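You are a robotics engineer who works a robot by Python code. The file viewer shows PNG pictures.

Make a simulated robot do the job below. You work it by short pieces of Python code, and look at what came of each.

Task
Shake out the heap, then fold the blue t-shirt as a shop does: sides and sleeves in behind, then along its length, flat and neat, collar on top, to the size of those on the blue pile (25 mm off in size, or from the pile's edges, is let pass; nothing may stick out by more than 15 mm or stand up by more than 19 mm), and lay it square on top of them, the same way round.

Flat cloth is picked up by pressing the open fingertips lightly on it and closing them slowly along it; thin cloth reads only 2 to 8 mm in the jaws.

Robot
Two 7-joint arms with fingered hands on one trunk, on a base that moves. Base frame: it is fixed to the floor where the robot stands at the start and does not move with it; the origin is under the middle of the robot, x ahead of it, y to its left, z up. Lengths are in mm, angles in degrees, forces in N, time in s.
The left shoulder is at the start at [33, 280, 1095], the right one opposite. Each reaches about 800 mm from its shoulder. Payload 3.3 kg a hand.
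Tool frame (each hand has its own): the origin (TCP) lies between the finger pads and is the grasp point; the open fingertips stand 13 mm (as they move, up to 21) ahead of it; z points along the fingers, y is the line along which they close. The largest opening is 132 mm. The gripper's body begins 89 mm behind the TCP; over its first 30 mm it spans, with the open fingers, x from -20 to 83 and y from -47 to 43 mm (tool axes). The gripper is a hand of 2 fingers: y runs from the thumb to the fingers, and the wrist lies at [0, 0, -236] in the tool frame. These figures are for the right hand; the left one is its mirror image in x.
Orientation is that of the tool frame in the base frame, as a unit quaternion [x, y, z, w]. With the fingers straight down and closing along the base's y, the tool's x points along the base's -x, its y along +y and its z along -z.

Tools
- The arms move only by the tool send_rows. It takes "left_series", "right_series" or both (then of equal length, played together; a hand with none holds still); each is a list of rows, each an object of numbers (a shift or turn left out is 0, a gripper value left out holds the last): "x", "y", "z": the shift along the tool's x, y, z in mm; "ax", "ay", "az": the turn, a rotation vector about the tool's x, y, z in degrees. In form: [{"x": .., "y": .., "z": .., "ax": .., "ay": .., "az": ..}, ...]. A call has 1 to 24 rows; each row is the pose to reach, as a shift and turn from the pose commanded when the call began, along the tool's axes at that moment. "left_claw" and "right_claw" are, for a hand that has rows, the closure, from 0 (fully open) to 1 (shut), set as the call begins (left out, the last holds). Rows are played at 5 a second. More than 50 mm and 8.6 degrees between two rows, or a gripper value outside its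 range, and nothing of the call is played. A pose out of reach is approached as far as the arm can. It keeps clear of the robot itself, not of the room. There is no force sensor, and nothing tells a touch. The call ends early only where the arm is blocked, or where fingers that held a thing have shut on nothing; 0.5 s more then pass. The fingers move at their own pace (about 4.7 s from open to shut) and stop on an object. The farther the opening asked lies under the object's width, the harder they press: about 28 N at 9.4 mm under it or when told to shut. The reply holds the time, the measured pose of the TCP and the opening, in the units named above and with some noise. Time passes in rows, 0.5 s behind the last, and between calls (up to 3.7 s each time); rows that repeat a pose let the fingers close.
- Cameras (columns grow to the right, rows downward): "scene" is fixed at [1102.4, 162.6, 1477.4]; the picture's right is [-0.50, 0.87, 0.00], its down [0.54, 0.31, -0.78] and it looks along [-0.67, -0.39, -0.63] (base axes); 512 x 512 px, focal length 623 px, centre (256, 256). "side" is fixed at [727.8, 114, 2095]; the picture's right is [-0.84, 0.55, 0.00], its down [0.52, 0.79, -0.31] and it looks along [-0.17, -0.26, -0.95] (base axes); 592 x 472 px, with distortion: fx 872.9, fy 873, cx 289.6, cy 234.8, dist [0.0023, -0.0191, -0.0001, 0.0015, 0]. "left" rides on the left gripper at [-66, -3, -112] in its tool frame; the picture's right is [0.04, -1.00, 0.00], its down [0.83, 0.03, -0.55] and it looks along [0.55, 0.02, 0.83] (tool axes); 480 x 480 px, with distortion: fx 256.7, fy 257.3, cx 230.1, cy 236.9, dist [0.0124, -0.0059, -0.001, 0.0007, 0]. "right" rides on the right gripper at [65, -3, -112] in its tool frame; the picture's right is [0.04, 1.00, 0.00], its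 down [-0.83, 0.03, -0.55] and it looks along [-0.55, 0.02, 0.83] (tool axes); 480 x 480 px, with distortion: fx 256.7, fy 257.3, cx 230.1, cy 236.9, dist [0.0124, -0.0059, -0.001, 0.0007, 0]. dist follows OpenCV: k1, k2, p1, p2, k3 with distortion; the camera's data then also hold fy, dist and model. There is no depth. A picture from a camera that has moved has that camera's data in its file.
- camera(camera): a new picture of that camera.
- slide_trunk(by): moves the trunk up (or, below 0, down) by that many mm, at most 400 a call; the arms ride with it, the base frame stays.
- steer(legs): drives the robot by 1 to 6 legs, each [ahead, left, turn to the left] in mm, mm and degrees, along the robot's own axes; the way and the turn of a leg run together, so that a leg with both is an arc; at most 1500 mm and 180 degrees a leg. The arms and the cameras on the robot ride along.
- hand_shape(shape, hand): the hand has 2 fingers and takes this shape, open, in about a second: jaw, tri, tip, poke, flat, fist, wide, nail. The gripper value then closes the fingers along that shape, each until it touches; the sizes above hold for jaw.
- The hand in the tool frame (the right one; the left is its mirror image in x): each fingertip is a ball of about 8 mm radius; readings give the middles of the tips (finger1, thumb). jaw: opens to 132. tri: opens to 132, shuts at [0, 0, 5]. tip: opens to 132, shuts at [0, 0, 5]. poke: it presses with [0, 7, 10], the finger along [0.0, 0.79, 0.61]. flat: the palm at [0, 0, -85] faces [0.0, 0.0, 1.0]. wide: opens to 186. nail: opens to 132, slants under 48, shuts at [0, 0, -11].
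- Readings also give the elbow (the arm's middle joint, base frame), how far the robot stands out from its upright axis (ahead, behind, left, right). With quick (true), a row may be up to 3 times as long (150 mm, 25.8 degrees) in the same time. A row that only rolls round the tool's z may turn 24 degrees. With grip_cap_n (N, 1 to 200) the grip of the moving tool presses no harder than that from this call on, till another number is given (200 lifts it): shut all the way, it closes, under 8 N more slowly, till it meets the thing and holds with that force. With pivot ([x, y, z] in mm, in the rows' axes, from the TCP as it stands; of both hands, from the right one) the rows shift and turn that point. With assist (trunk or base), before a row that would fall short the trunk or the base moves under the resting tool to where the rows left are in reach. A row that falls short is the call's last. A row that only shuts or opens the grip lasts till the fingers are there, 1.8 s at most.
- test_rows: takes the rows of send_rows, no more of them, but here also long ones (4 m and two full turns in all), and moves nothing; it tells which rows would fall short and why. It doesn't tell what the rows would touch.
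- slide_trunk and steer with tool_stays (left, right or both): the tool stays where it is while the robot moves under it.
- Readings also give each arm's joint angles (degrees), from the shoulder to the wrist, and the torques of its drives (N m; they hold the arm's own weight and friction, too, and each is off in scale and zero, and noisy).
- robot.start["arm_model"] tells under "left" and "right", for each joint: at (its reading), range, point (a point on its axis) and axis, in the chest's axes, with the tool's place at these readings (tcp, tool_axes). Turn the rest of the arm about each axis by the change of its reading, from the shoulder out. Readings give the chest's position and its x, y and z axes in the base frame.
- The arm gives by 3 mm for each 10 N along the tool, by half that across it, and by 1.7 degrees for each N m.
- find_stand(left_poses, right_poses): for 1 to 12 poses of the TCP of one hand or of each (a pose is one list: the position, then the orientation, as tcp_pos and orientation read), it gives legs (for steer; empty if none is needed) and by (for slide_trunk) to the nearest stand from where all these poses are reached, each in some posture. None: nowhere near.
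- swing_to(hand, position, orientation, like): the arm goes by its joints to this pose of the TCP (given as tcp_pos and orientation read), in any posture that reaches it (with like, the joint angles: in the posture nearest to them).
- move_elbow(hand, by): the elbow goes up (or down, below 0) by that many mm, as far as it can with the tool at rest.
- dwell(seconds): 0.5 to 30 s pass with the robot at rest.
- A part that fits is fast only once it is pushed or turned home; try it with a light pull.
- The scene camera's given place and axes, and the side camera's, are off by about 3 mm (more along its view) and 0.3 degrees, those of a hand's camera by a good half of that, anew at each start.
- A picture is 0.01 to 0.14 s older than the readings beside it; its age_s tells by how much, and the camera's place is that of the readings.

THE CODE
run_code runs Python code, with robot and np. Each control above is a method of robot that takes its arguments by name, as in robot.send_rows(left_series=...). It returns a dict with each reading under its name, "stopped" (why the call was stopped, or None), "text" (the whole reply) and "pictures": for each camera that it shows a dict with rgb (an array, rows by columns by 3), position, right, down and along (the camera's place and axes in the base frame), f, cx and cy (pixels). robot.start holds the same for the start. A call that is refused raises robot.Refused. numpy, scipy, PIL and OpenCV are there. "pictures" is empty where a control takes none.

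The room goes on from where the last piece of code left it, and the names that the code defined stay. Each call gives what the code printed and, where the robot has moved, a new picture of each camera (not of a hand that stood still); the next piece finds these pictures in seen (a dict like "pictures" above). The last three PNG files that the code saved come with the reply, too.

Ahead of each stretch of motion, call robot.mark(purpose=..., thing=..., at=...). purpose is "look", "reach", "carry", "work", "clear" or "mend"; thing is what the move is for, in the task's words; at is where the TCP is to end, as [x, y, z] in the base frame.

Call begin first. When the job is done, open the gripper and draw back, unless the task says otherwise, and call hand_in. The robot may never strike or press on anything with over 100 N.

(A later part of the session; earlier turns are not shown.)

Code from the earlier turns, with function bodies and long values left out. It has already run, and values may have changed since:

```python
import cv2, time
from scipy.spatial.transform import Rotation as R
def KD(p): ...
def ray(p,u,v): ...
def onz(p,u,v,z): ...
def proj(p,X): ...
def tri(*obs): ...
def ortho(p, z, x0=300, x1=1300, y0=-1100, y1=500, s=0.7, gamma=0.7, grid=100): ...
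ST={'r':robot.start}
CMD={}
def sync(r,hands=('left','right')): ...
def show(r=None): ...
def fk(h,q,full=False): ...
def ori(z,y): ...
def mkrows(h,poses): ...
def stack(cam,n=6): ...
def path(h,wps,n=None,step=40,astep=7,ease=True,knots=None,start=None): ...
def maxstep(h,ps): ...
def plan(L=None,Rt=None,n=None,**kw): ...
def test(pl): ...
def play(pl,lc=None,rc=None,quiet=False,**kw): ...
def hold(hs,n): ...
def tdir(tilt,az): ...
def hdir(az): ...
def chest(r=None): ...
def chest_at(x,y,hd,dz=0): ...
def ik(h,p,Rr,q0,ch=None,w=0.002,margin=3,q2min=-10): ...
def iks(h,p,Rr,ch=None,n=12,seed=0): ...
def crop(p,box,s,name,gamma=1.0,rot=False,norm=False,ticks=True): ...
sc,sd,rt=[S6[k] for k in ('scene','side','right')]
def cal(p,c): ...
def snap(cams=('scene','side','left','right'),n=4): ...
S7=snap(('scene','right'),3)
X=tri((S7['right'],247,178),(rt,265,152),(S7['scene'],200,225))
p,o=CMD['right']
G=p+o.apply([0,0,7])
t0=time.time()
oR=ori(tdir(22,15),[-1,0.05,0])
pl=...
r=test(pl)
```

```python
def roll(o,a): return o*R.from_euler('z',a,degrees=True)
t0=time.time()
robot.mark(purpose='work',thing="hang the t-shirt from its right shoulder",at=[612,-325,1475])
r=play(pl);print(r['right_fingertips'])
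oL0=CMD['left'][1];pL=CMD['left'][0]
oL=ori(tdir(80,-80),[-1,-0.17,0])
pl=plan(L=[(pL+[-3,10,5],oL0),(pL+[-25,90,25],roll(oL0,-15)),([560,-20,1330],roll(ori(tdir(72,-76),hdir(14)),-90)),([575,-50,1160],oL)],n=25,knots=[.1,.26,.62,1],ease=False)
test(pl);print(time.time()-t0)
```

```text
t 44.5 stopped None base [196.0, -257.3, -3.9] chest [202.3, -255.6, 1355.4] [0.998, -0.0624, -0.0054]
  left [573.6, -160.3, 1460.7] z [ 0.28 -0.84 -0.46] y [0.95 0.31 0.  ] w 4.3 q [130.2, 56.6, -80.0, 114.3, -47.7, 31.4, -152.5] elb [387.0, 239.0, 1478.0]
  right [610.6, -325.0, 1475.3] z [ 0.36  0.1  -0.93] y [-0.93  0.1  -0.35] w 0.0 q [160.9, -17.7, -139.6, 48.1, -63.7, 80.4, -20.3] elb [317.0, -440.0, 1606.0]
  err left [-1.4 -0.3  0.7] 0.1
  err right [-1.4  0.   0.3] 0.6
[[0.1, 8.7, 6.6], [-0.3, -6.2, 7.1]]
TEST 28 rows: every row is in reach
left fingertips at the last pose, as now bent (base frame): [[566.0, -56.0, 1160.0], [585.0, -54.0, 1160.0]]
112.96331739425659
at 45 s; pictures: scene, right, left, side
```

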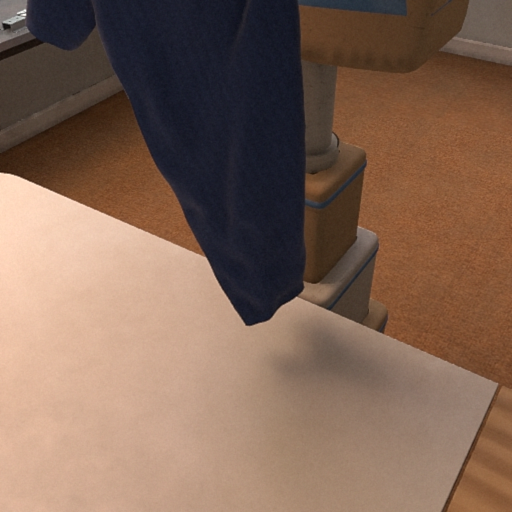

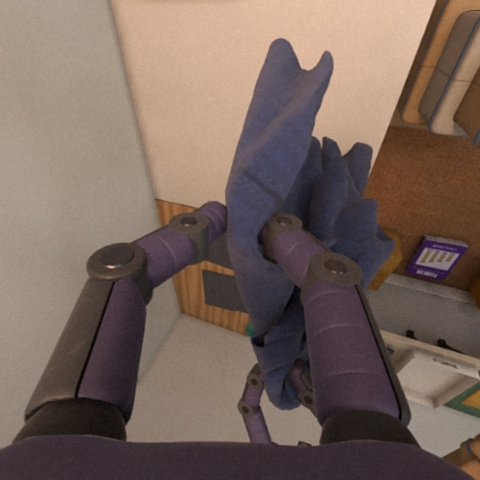

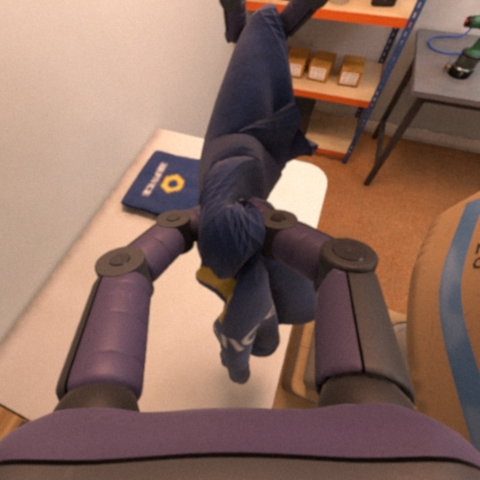

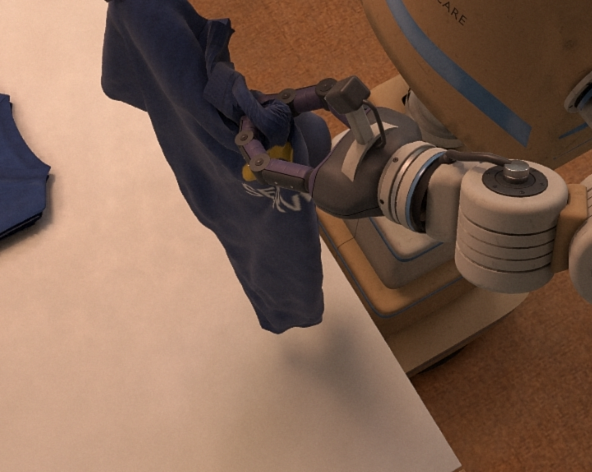

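```python
t0=time.time()
pl={'left':path('left',[(pL+[-2,6,3],oL0),(pL+[-25,90,25],roll(oL0,-15)),([560,-10,1330],roll(ori(tdir(72,-76),hdir(14)),-90)),([575,-40,1165],oL)],n=23,knots=[.13,.3,.64,1],ease=False)}
print(maxstep('left',pl['left']))
robot.mark(purpose='reach',thing="t-shirt's left shoulder",at=[575,-40,1165])
r=play(pl,lc=0.55,quick=True);print(r['right_fingertips'],time.time()-t0)
```

```text
(np.float64(29.319149807654586), np.float64(10.78730159730129))
t 53.4 stopped None base [196.1, -257.3, -3.9] chest [202.1, -254.9, 1355.6] [0.998, -0.0624, -0.0052]
  left [573.6, -40.9, 1165.9] z [ 0.17 -0.97 -0.17] y [-0.98 -0.17  0.  ] w 59.7 q [84.6, 81.4, -114.5, 110.1, 1.8, 45.2, -26.8] elb [321.0, 300.0, 1338.0]
  right [610.3, -325.0, 1474.9] z [ 0.36  0.1  -0.93] y [-0.93  0.1  -0.35] w 0.0 q [160.9, -17.4, -139.1, 48.6, -63.7, 79.9, -20.2] elb [317.0, -441.0, 1607.0]
  err left [-1.4 -0.9  0.9] 0.1
[[0.1, 8.7, 6.6], [-0.3, -6.2, 7.1]] 139.4934983253479
at 53 s; pictures: scene, left, side
```

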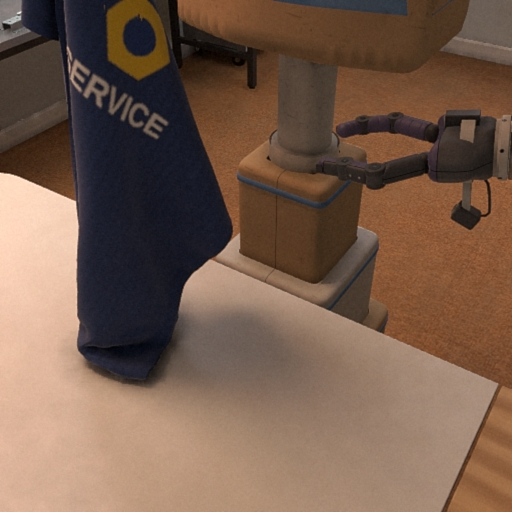

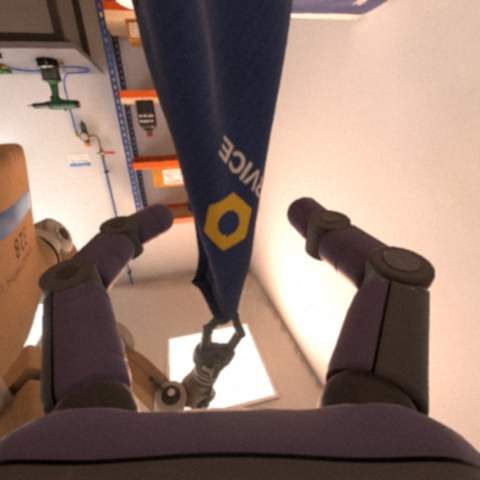

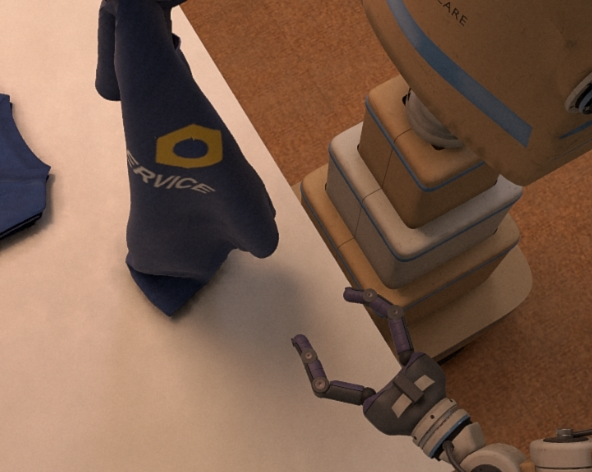

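```python
S8=snap(n=3)
crop(S8['left'],(120,0,310,340),3.4,'a.png',0.75,rot=True,norm=.55)
crop(S8['side'],(80,0,300,330),3.4,'b.png',0.75,norm=.5)
crop(S8['right'],(150,0,480,440),2.4,'c.png',0.75,norm=.6)
```

```text
at 53 s; pictures: a.png, b.png, c.png
```

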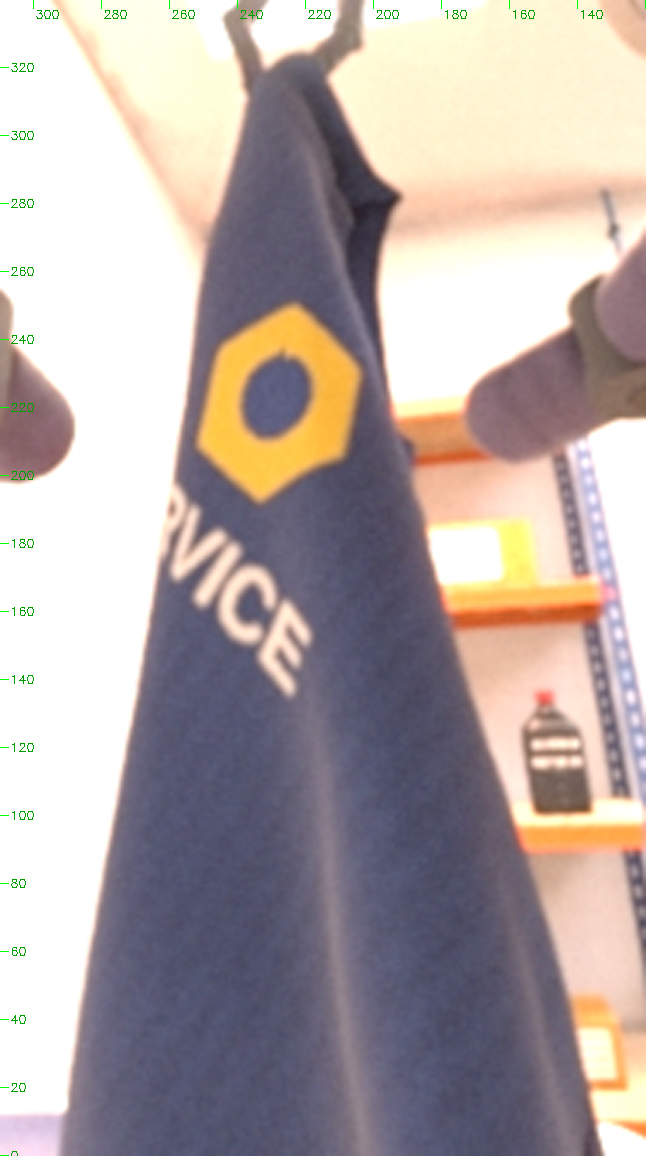

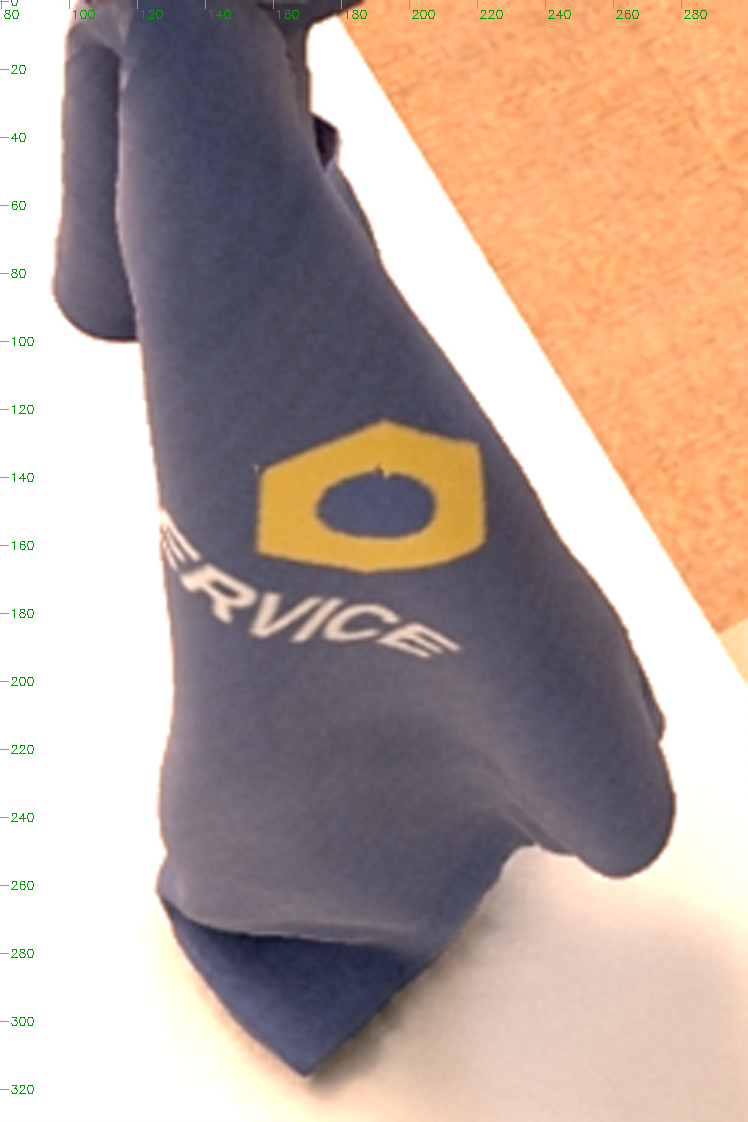

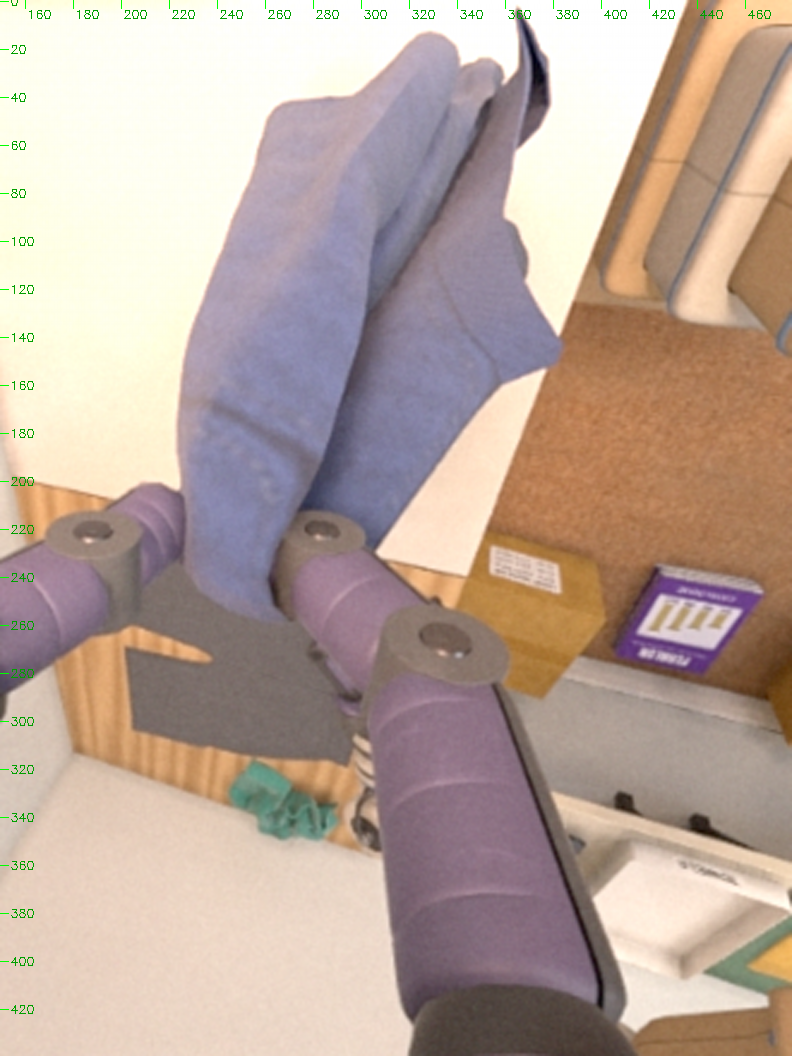

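```python
t0=time.time()
pR,oR=CMD['right']
oR2=roll(ori(tdir(25,20),[-1,0.0,0]),122)
pl=plan(Rt=[([615,-330,1490],oR2)],L=[([545,-105,1125],ori(tdir(85,-55),hdir(215)))])
r=test(pl)
if 'every row' in r['text']:
    robot.mark(purpose='reach',thing="t-shirt's left shoulder",at=[545,-105,1125])
    r=play(pl);print(r['right_fingertips'],time.time()-t0)
```

```text
TEST 20 rows: every row is in reach
left fingertips at the last pose, as now bent (base frame): [[514.0, -132.0, 1126.0], [577.0, -88.0, 1126.0]]
right fingertips at the last pose, as now bent (base frame): [[621.0, -322.0, 1487.0], [613.0, -334.0, 1483.0]]
t 57.9 stopped None base [196.1, -257.3, -3.9] chest [201.8, -255.6, 1356.0] [0.998, -0.0624, -0.005]
  left [542.7, -106.5, 1126.8] z [ 0.57 -0.82 -0.09] y [-0.82 -0.57  0.01] w 59.7 q [59.1, 74.0, -124.0, 132.8, 39.5, 5.4, -46.0] elb [333.0, 289.0, 1290.0]
  right [613.4, -330.2, 1490.2] z [ 0.4   0.15 -0.91] y [0.49 0.8  0.34] w 0.0 q [161.2, -14.1, -135.5, 48.7, -65.9, 76.4, 98.0] elb [316.0, -456.0, 1613.0]
  err left [-2.3 -1.5  1.8] 0.5
  err right [-1.6 -0.2  0.2] 0.4
[[0.1, 8.7, 6.6], [-0.3, -6.2, 7.1]] 66.93522071838379
at 58 s; pictures: scene, right, left, side
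```

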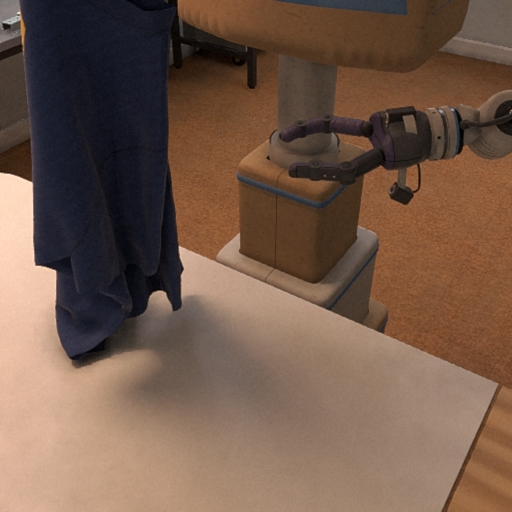

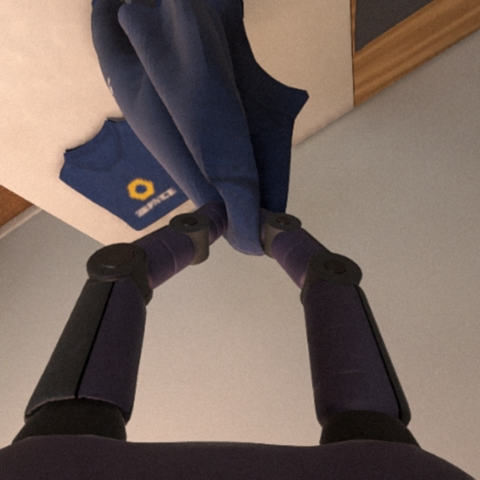

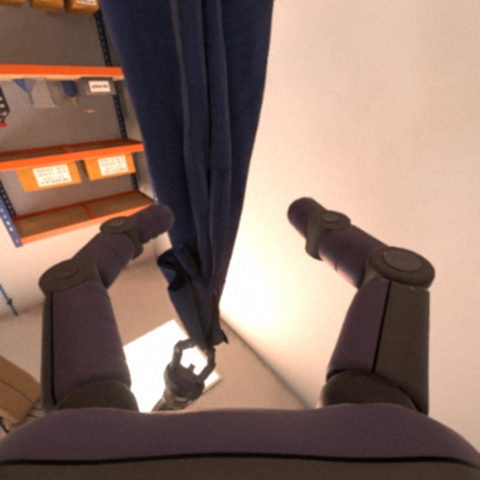

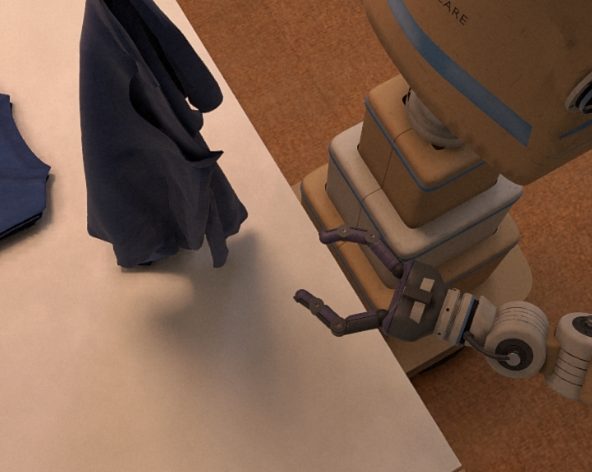

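```python
S9=snap(('scene','side','left'),5)
crop(S9['left'],(95,0,285,370),3.4,'a.png',0.8,rot=True,norm=.4)
crop(S9['side'],(70,0,260,280),4,'b.png',0.8,norm=.4)
crop(S9['scene'],(10,0,200,370),3.4,'c.png',0.8,norm=.36)
```

```text
at 60 s; pictures: a.png, b.png, c.png
```

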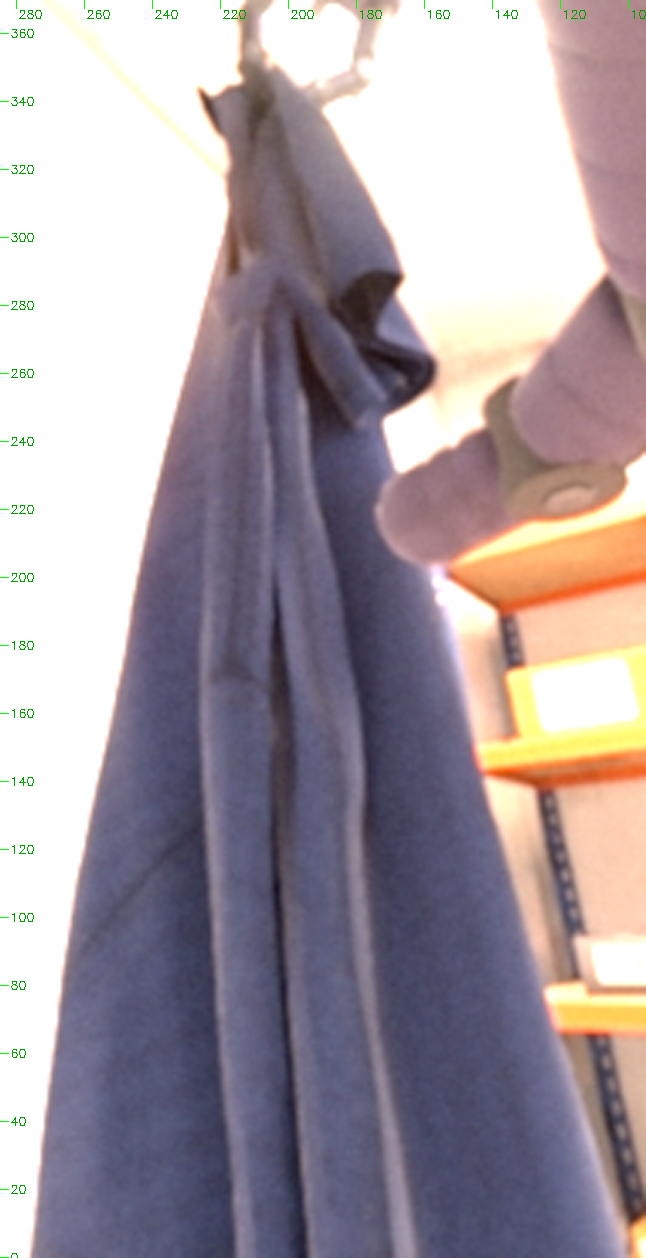

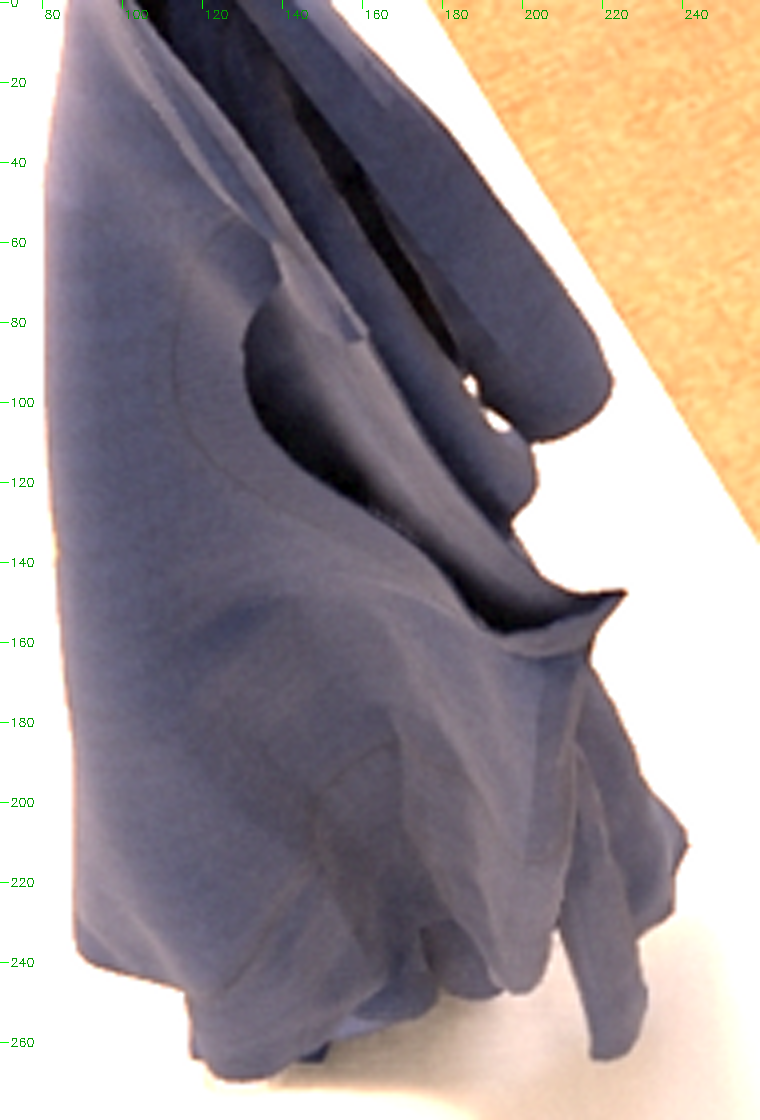

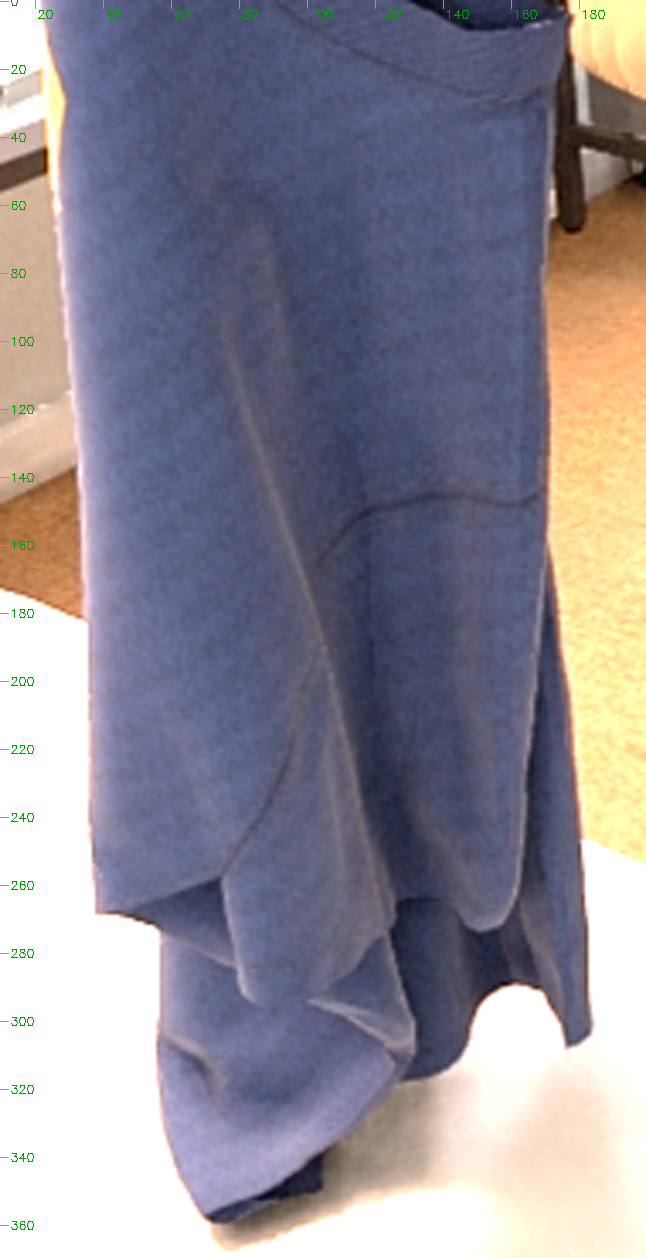

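```python
sc,sd,lf=[S9[k] for k in ('scene','side','left')]
A=tri((sc,170,144),(lf,216,172),(sd,211,213));B=tri((sc,171,28),(lf,212,274),(sd,216,163));print(A,B,np.linalg.norm(A[0]-B[0]))
print('arm seam',tri((sc,140,145),(sd,185,194)),tri((sc,118,150),(sd,168,186)),tri((sc,76,257),(sd,126,247)))
print('2nd ridge',tri((sc,176,200),(lf,183,120)),tri((sc,180,305),(sd,222,263)))
print('ctip',tri((sc,178,5),(sd,225,148),(lf,203,290)))
print(proj(lf,CMD['left'][0]+CMD['left'][1].apply(np.array(ST['r']['left_fingertips']))),proj(sc,np.array(ST['r']['left_tcp_pos'])+CMD['left'][1].apply(np.array(ST['r']['left_fingertips']))),proj(sd,np.array(ST['r']['left_tcp_pos'])+CMD['left'][1].apply(np.array(ST['r']['left_fingertips']))))
crop(sc,(260,110,360,200),8,'a.png',0.7)
crop(sd,(280,215,380,320),8,'b.png',0.7)
```

```text
(array([ 614. , -230.5, 1135.2]), [2.1, 3.1, 2.2]) (array([ 596.5, -229.9, 1257.1]), [0.9, 0.7, 1.0]) 123.15120787064967
arm seam (array([ 626.8, -267.1, 1128.7]), [1.1, 1.1]) (array([ 638. , -290.5, 1121. ]), [0.6, 0.6]) (array([ 720.8, -294.9, 1018.7]), [5.1, 5.1])
2nd ridge (array([ 598.7, -239.3, 1071.3]), [20.9, 20.9]) (array([ 611.5, -245.8,  875.7]), [0.3, 0.3])
ctip (array([ 582.6, -230.7, 1275.8]), [1.0, 0.3, 1.2])
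[[161.92101019 217.40370921]
 [309.48487474 213.81721632]] [[289.69284309 133.60567982]
 [298.56426616 167.27488067]] [[327.44457229 235.2995055 ]
 [303.27175949 294.21232421]]
at 60 s; pictures: a.png, b.png
```

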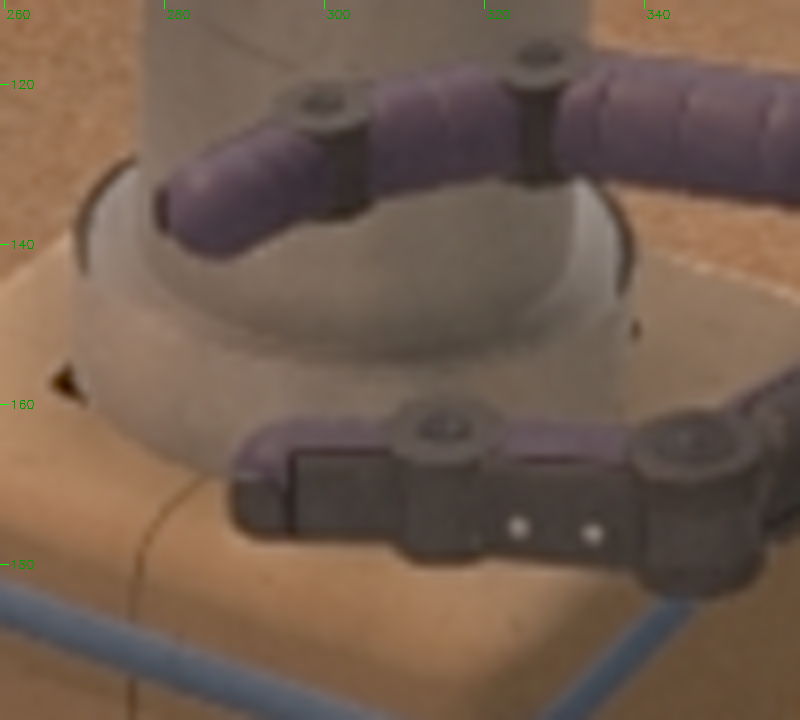

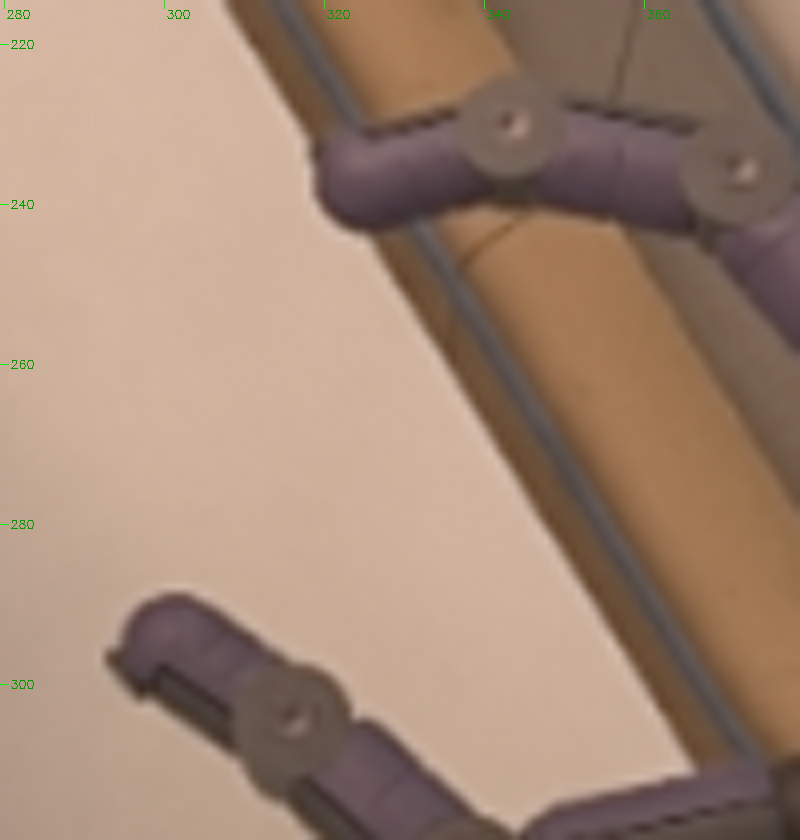

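```python
def plane(p,a,b):
    o,d1=ray(p,*a);_,d2=ray(p,*b);n=np.cross(d1,d2);n/=np.linalg.norm(n);return n,n@o
n1,c1=plane(sc,(170,160),(183,300));n2,c2=plane(lf,(192,180),(172,0))
for z in (1150,1050,950): print(np.linalg.solve([n1,n2,[0,0,1]],[c1,c2,z]).round())
o=ori(tdir(76,-70),hdir(200));G=np.array([617.5,-246,1149.])
print(proj(lf,[G+o.apply([0,23,5]),G+o.apply([0,0,5]),G+o.apply([0,-23,5])]))
pl=plan(L=[(G-o.apply([0,0,70]),o),(G-o.apply([0,0,12]),o)],step=25)
r=test(pl)
if 'every row' in r['text']:
    t0=time.time()
    robot.mark(purpose='reach',thing="t-shirt's left shoulder",at=G.tolist())
    r=play(pl,lc=0.75);print(r['left_fingertips'],time.time()-t0)
```

```text
[ 594. -251. 1150.]
[ 594. -252. 1050.]
[ 593. -253.  950.]
[[192.19399079 179.38517326]
 [213.10186093 177.23697568]
 [233.30899601 175.14866798]]
TEST 9 rows: every row is in reach
left fingertips at the last pose, as now bent (base frame): [[577.0, -254.0, 1152.0], [648.0, -228.0, 1152.0]]
t 62.7 stopped None base [196.1, -257.3, -3.9] chest [202.7, -256.1, 1356.0] [0.998, -0.0624, -0.0057]
  left [611.4, -236.8, 1153.3] z [ 0.33 -0.91 -0.24] y [-0.94 -0.34  0.  ] w 32.2 q [78.9, 50.7, -109.8, 119.8, 8.7, -4.6, -19.7] elb [448.0, 216.0, 1307.0]
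  right [613.0, -329.8, 1490.4] z [ 0.4   0.15 -0.91] y [0.49 0.8  0.34] w 0.0 q [161.4, -14.1, -135.3, 48.8, -66.1, 76.3, 97.9] elb [314.0, -455.0, 1613.0]
  err left [-2.1 -1.7  1.4] 0.3
[[0.1, 23.4, 5.6], [-0.2, -25.1, 5.5]] 24.369821786880493
at 63 s; pictures: scene, left, side
```

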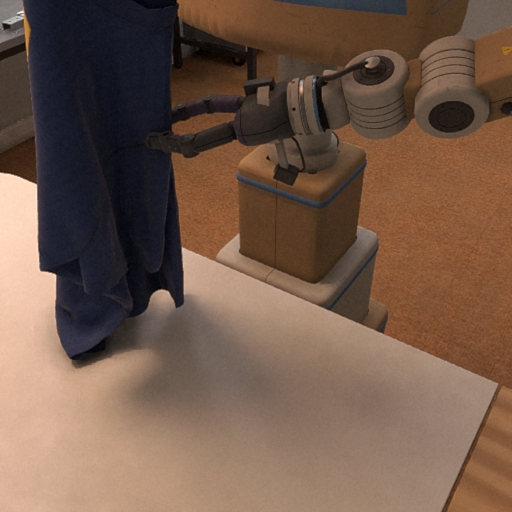

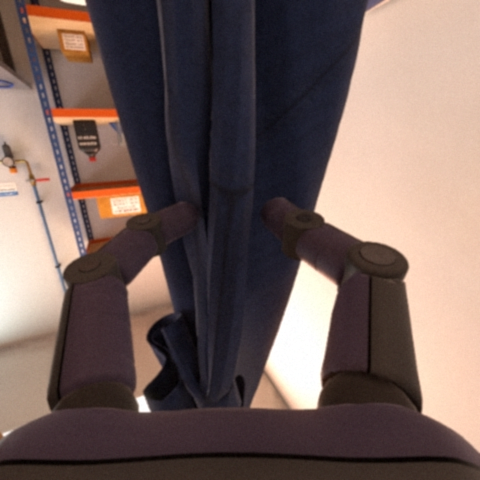

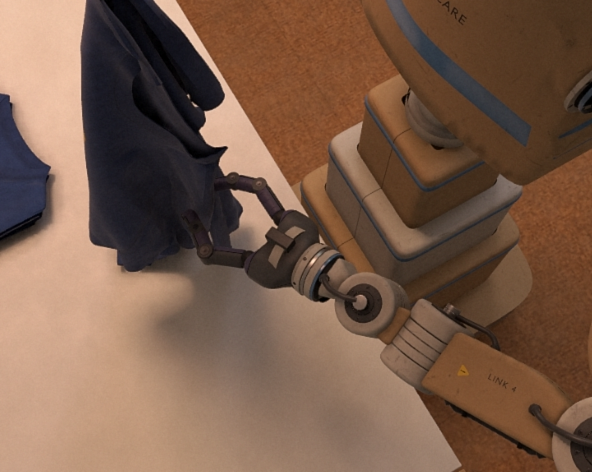

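```python
S10=snap(('left','side'),5)
crop(S10['left'],(130,60,330,400),3.6,'a.png',0.8,norm=.33)
crop(S10['side'],(150,130,290,280),7,'b.png',0.8,norm=.4)
pm=np.array(ST['r']['left_tcp_pos']);om=R.from_quat(ST['r']['left_orientation'])
X=tri((S10['left'],232,190),(lf,216,172));print(X,om.inv().apply(X[0]-pm))
```

```text
(array([ 609.1, -226.7, 1135.1]), [0.5, 0.5]) [-20.13999728  -1.3182088   -5.58415931]
at 63 s; pictures: a.png, b.png
```

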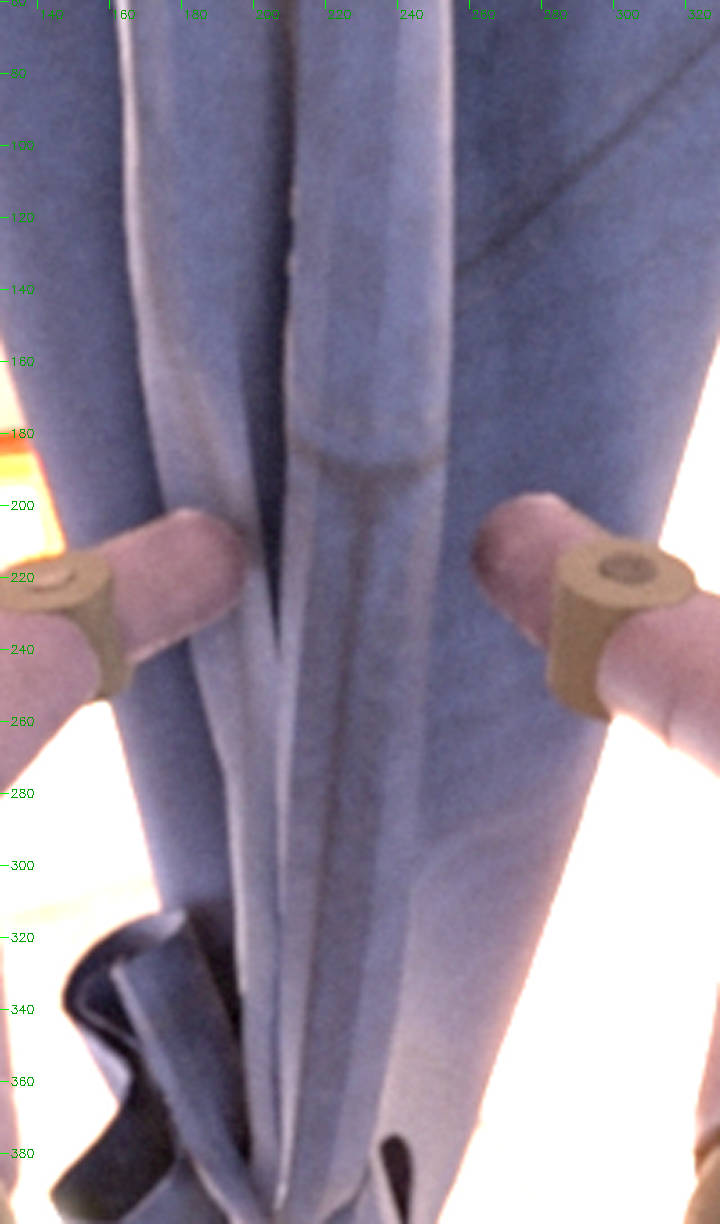

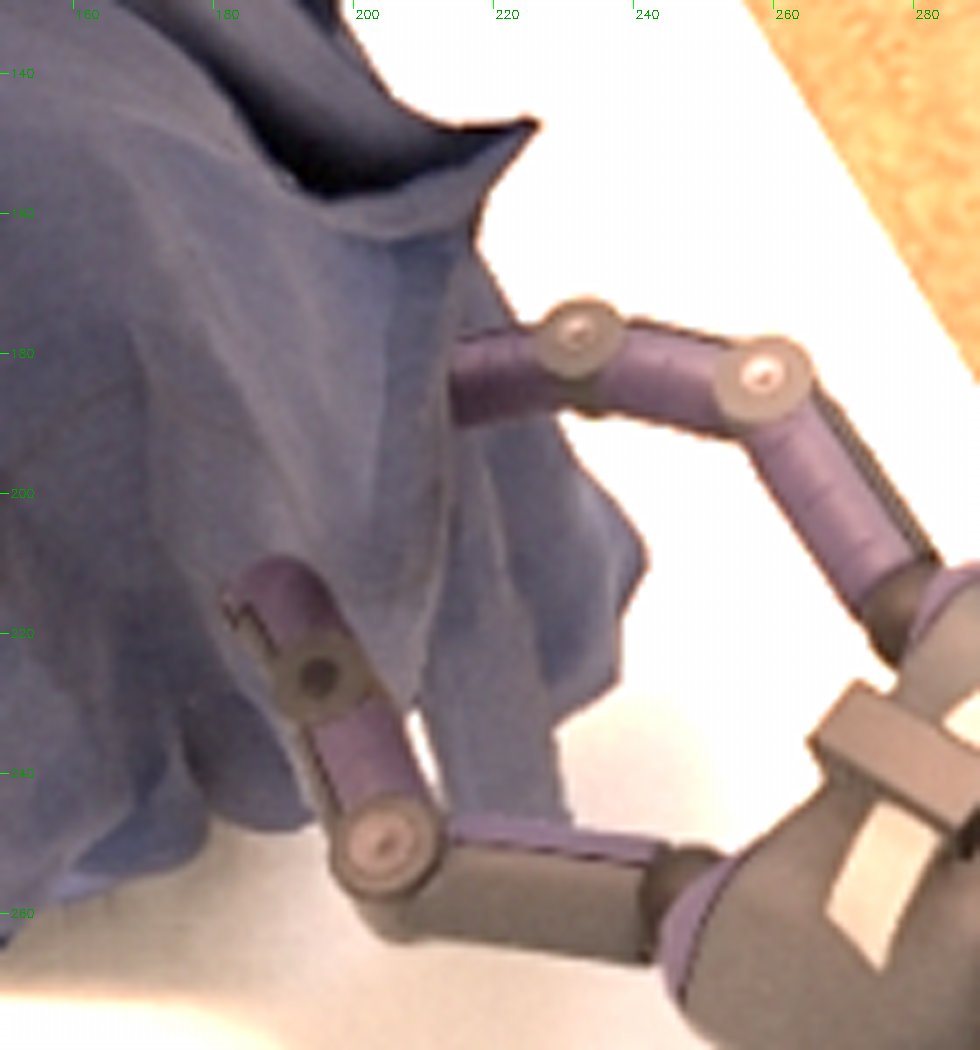

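```python
p,o=CMD['left'];G=p+o.apply([-2,-3,7])
robot.mark(purpose='reach',thing="t-shirt's left shoulder",at=G.round().tolist())
t0=time.time();r=play({'left':[(G,o)]*7},lc=1);print(time.time()-t0,r['left_fingertips'])
S11=snap(('left',),3)
crop(S11['left'],(130,60,330,400),3,'a.png',0.8,norm=.33)
```

```text
t 64.7 stopped None base [196.1, -257.3, -3.9] chest [202.8, -256.1, 1356.0] [0.998, -0.0624, -0.0057]
  left [615.9, -241.0, 1149.9] z [ 0.33 -0.91 -0.24] y [-0.94 -0.34  0.  ] w 0.0 q [78.4, 49.5, -109.7, 118.3, 8.9, -4.4, -19.6] elb [451.0, 212.0, 1305.0]
  right [613.2, -330.0, 1490.3] z [ 0.39  0.15 -0.91] y [0.49 0.8  0.34] w 0.0 q [161.4, -14.1, -135.3, 48.8, -66.1, 76.3, 97.9] elb [315.0, -455.0, 1613.0]
  err left [-2.6 -1.   1.6] 0.3
30.177525520324707 [[-0.3, 10.4, 6.7], [-0.4, -8.2, 6.6]]
at 66 s; pictures: scene, left, side, a.png
```

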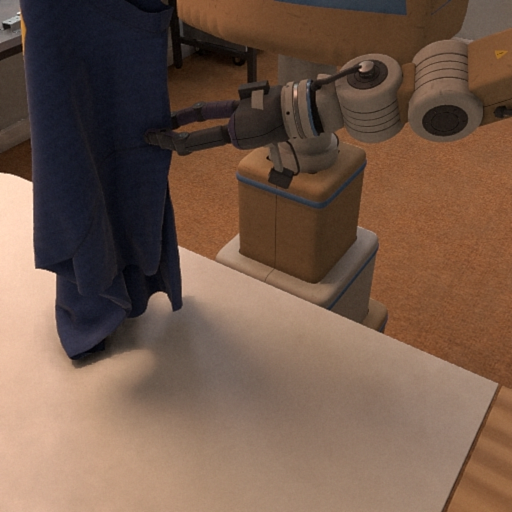

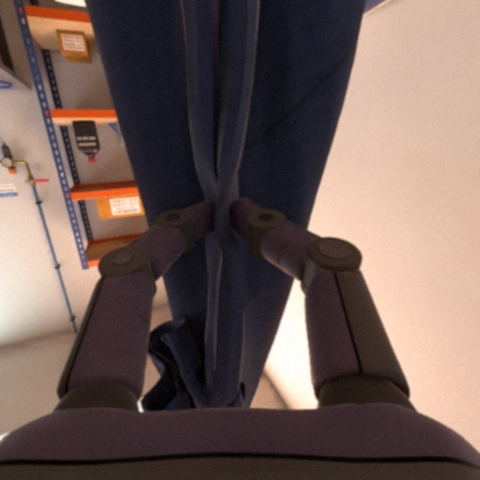

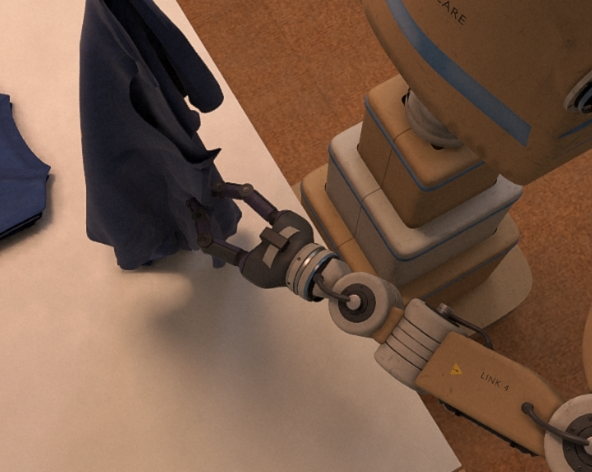

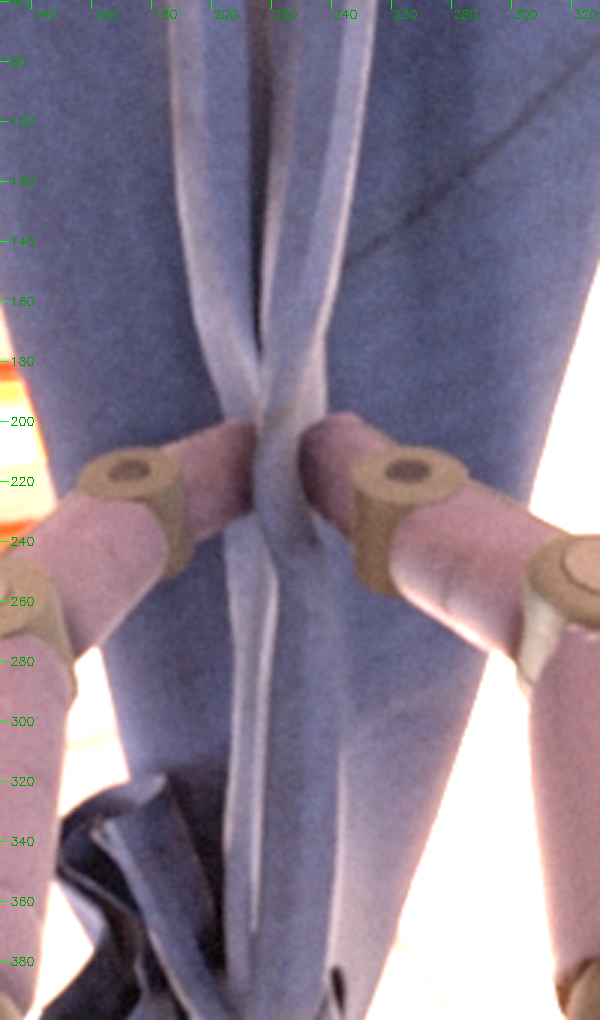

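```python
p,o=CMD['left']
offs=[(0,-1,0),(0,-3,-2),(0,-4,-7),(0,-5,-12),(0,-6,-15),(0,-7,-15),(0,-9,-14),(0,-11,-10),(0,-12,-5),(0,-13,-2)]
G=p+o.apply(offs[-1])
robot.mark(purpose='mend',thing="t-shirt's left shoulder (a second fold was caught)",at=G.round().tolist())
t0=time.time();r=play({'left':[(p+o.apply(d),o) for d in offs]},lc=0.84);print(time.time()-t0,r['left_fingertips'])
S11=snap(('left',),4)
crop(S11['left'],(130,60,330,400),3,'a.png',0.8,norm=.33)
```

```text
t 69.2 stopped None base [196.1, -257.3, -3.9] chest [202.8, -256.1, 1356.0] [0.998, -0.0624, -0.0058]
  left [627.0, -234.5, 1149.6] z [ 0.33 -0.91 -0.24] y [-0.94 -0.34  0.  ] w 24.9 q [78.5, 49.9, -108.8, 116.0, 8.0, -1.8, -18.8] elb [450.0, 213.0, 1306.0]
  right [613.2, -330.0, 1490.3] z [ 0.39  0.15 -0.91] y [0.49 0.8  0.34] w 0.0 q [161.4, -14.1, -135.3, 48.8, -66.1, 76.3, 97.9] elb [315.0, -455.0, 1613.0]
  err left [-3.  -0.8  0.8] 0.3
40.12873291969299 [[0.2, 19.5, 4.8], [-0.3, -19.4, 3.3]]
at 70 s; pictures: scene, left, side, a.png
```

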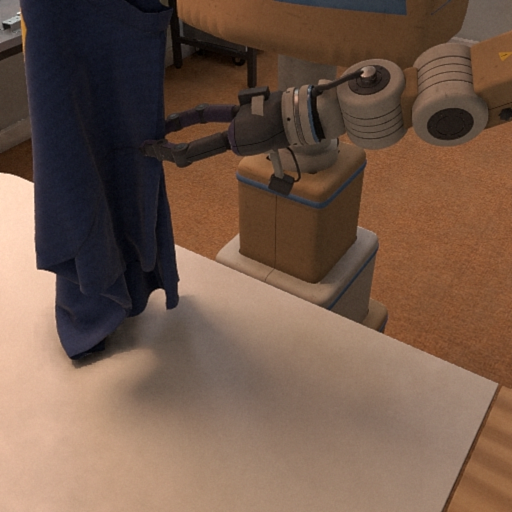

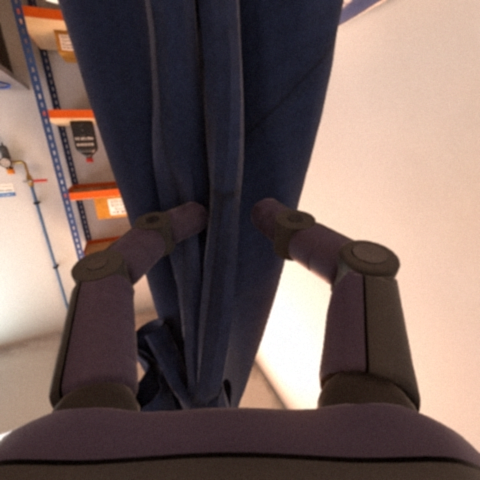

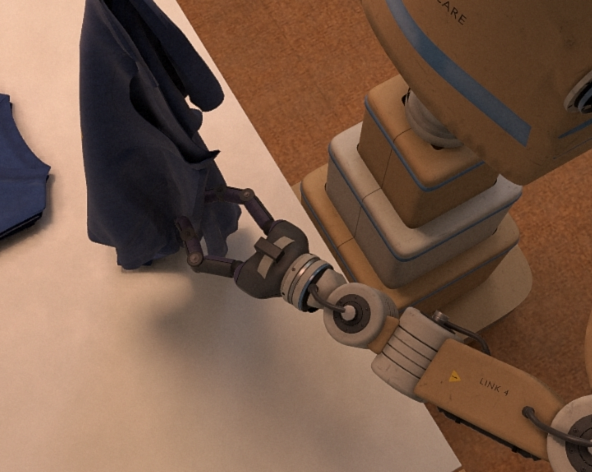

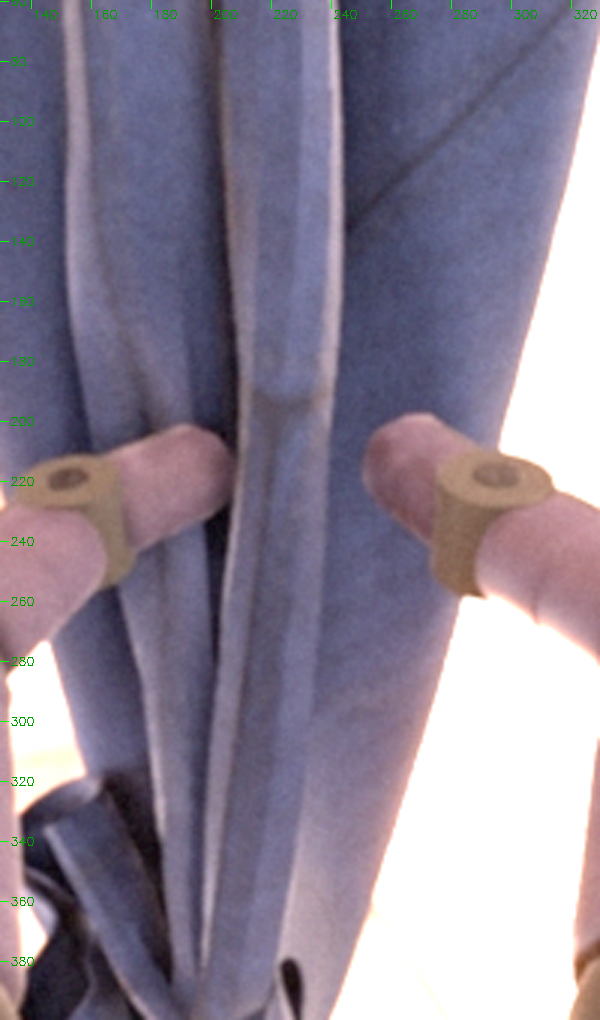

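```python
p,o=CMD['left'];G=p+o.apply([0,-4,3])
t0=time.time();r=play({'left':[(G,o)]*5},lc=1);print(time.time()-t0,r['left_fingertips'])
S11=snap(('left',),3)
crop(S11['left'],(130,60,330,400),2.5,'a.png',0.8,norm=.33)
```

```text
t 71.1 stopped None base [196.1, -257.3, -3.9] chest [202.8, -256.1, 1356.0] [0.998, -0.0624, -0.0058]
  left [632.3, -236.0, 1148.8] z [ 0.33 -0.91 -0.24] y [-0.94 -0.34  0.  ] w 0.0 q [78.4, 49.1, -108.5, 114.6, 7.9, -1.1, -18.4] elb [453.0, 210.0, 1305.0]
  right [613.2, -330.0, 1490.3] z [ 0.39  0.15 -0.91] y [0.49 0.8  0.34] w 0.0 q [161.4, -14.1, -135.3, 48.8, -66.1, 76.3, 97.9] elb [315.0, -455.0, 1613.0]
  err left [-2.5 -0.9  0.8] 0.3
18.02234125137329 [[-0.2, 9.5, 6.7], [-0.2, -7.0, 7.4]]
at 72 s; pictures: scene, left, side, a.png
```

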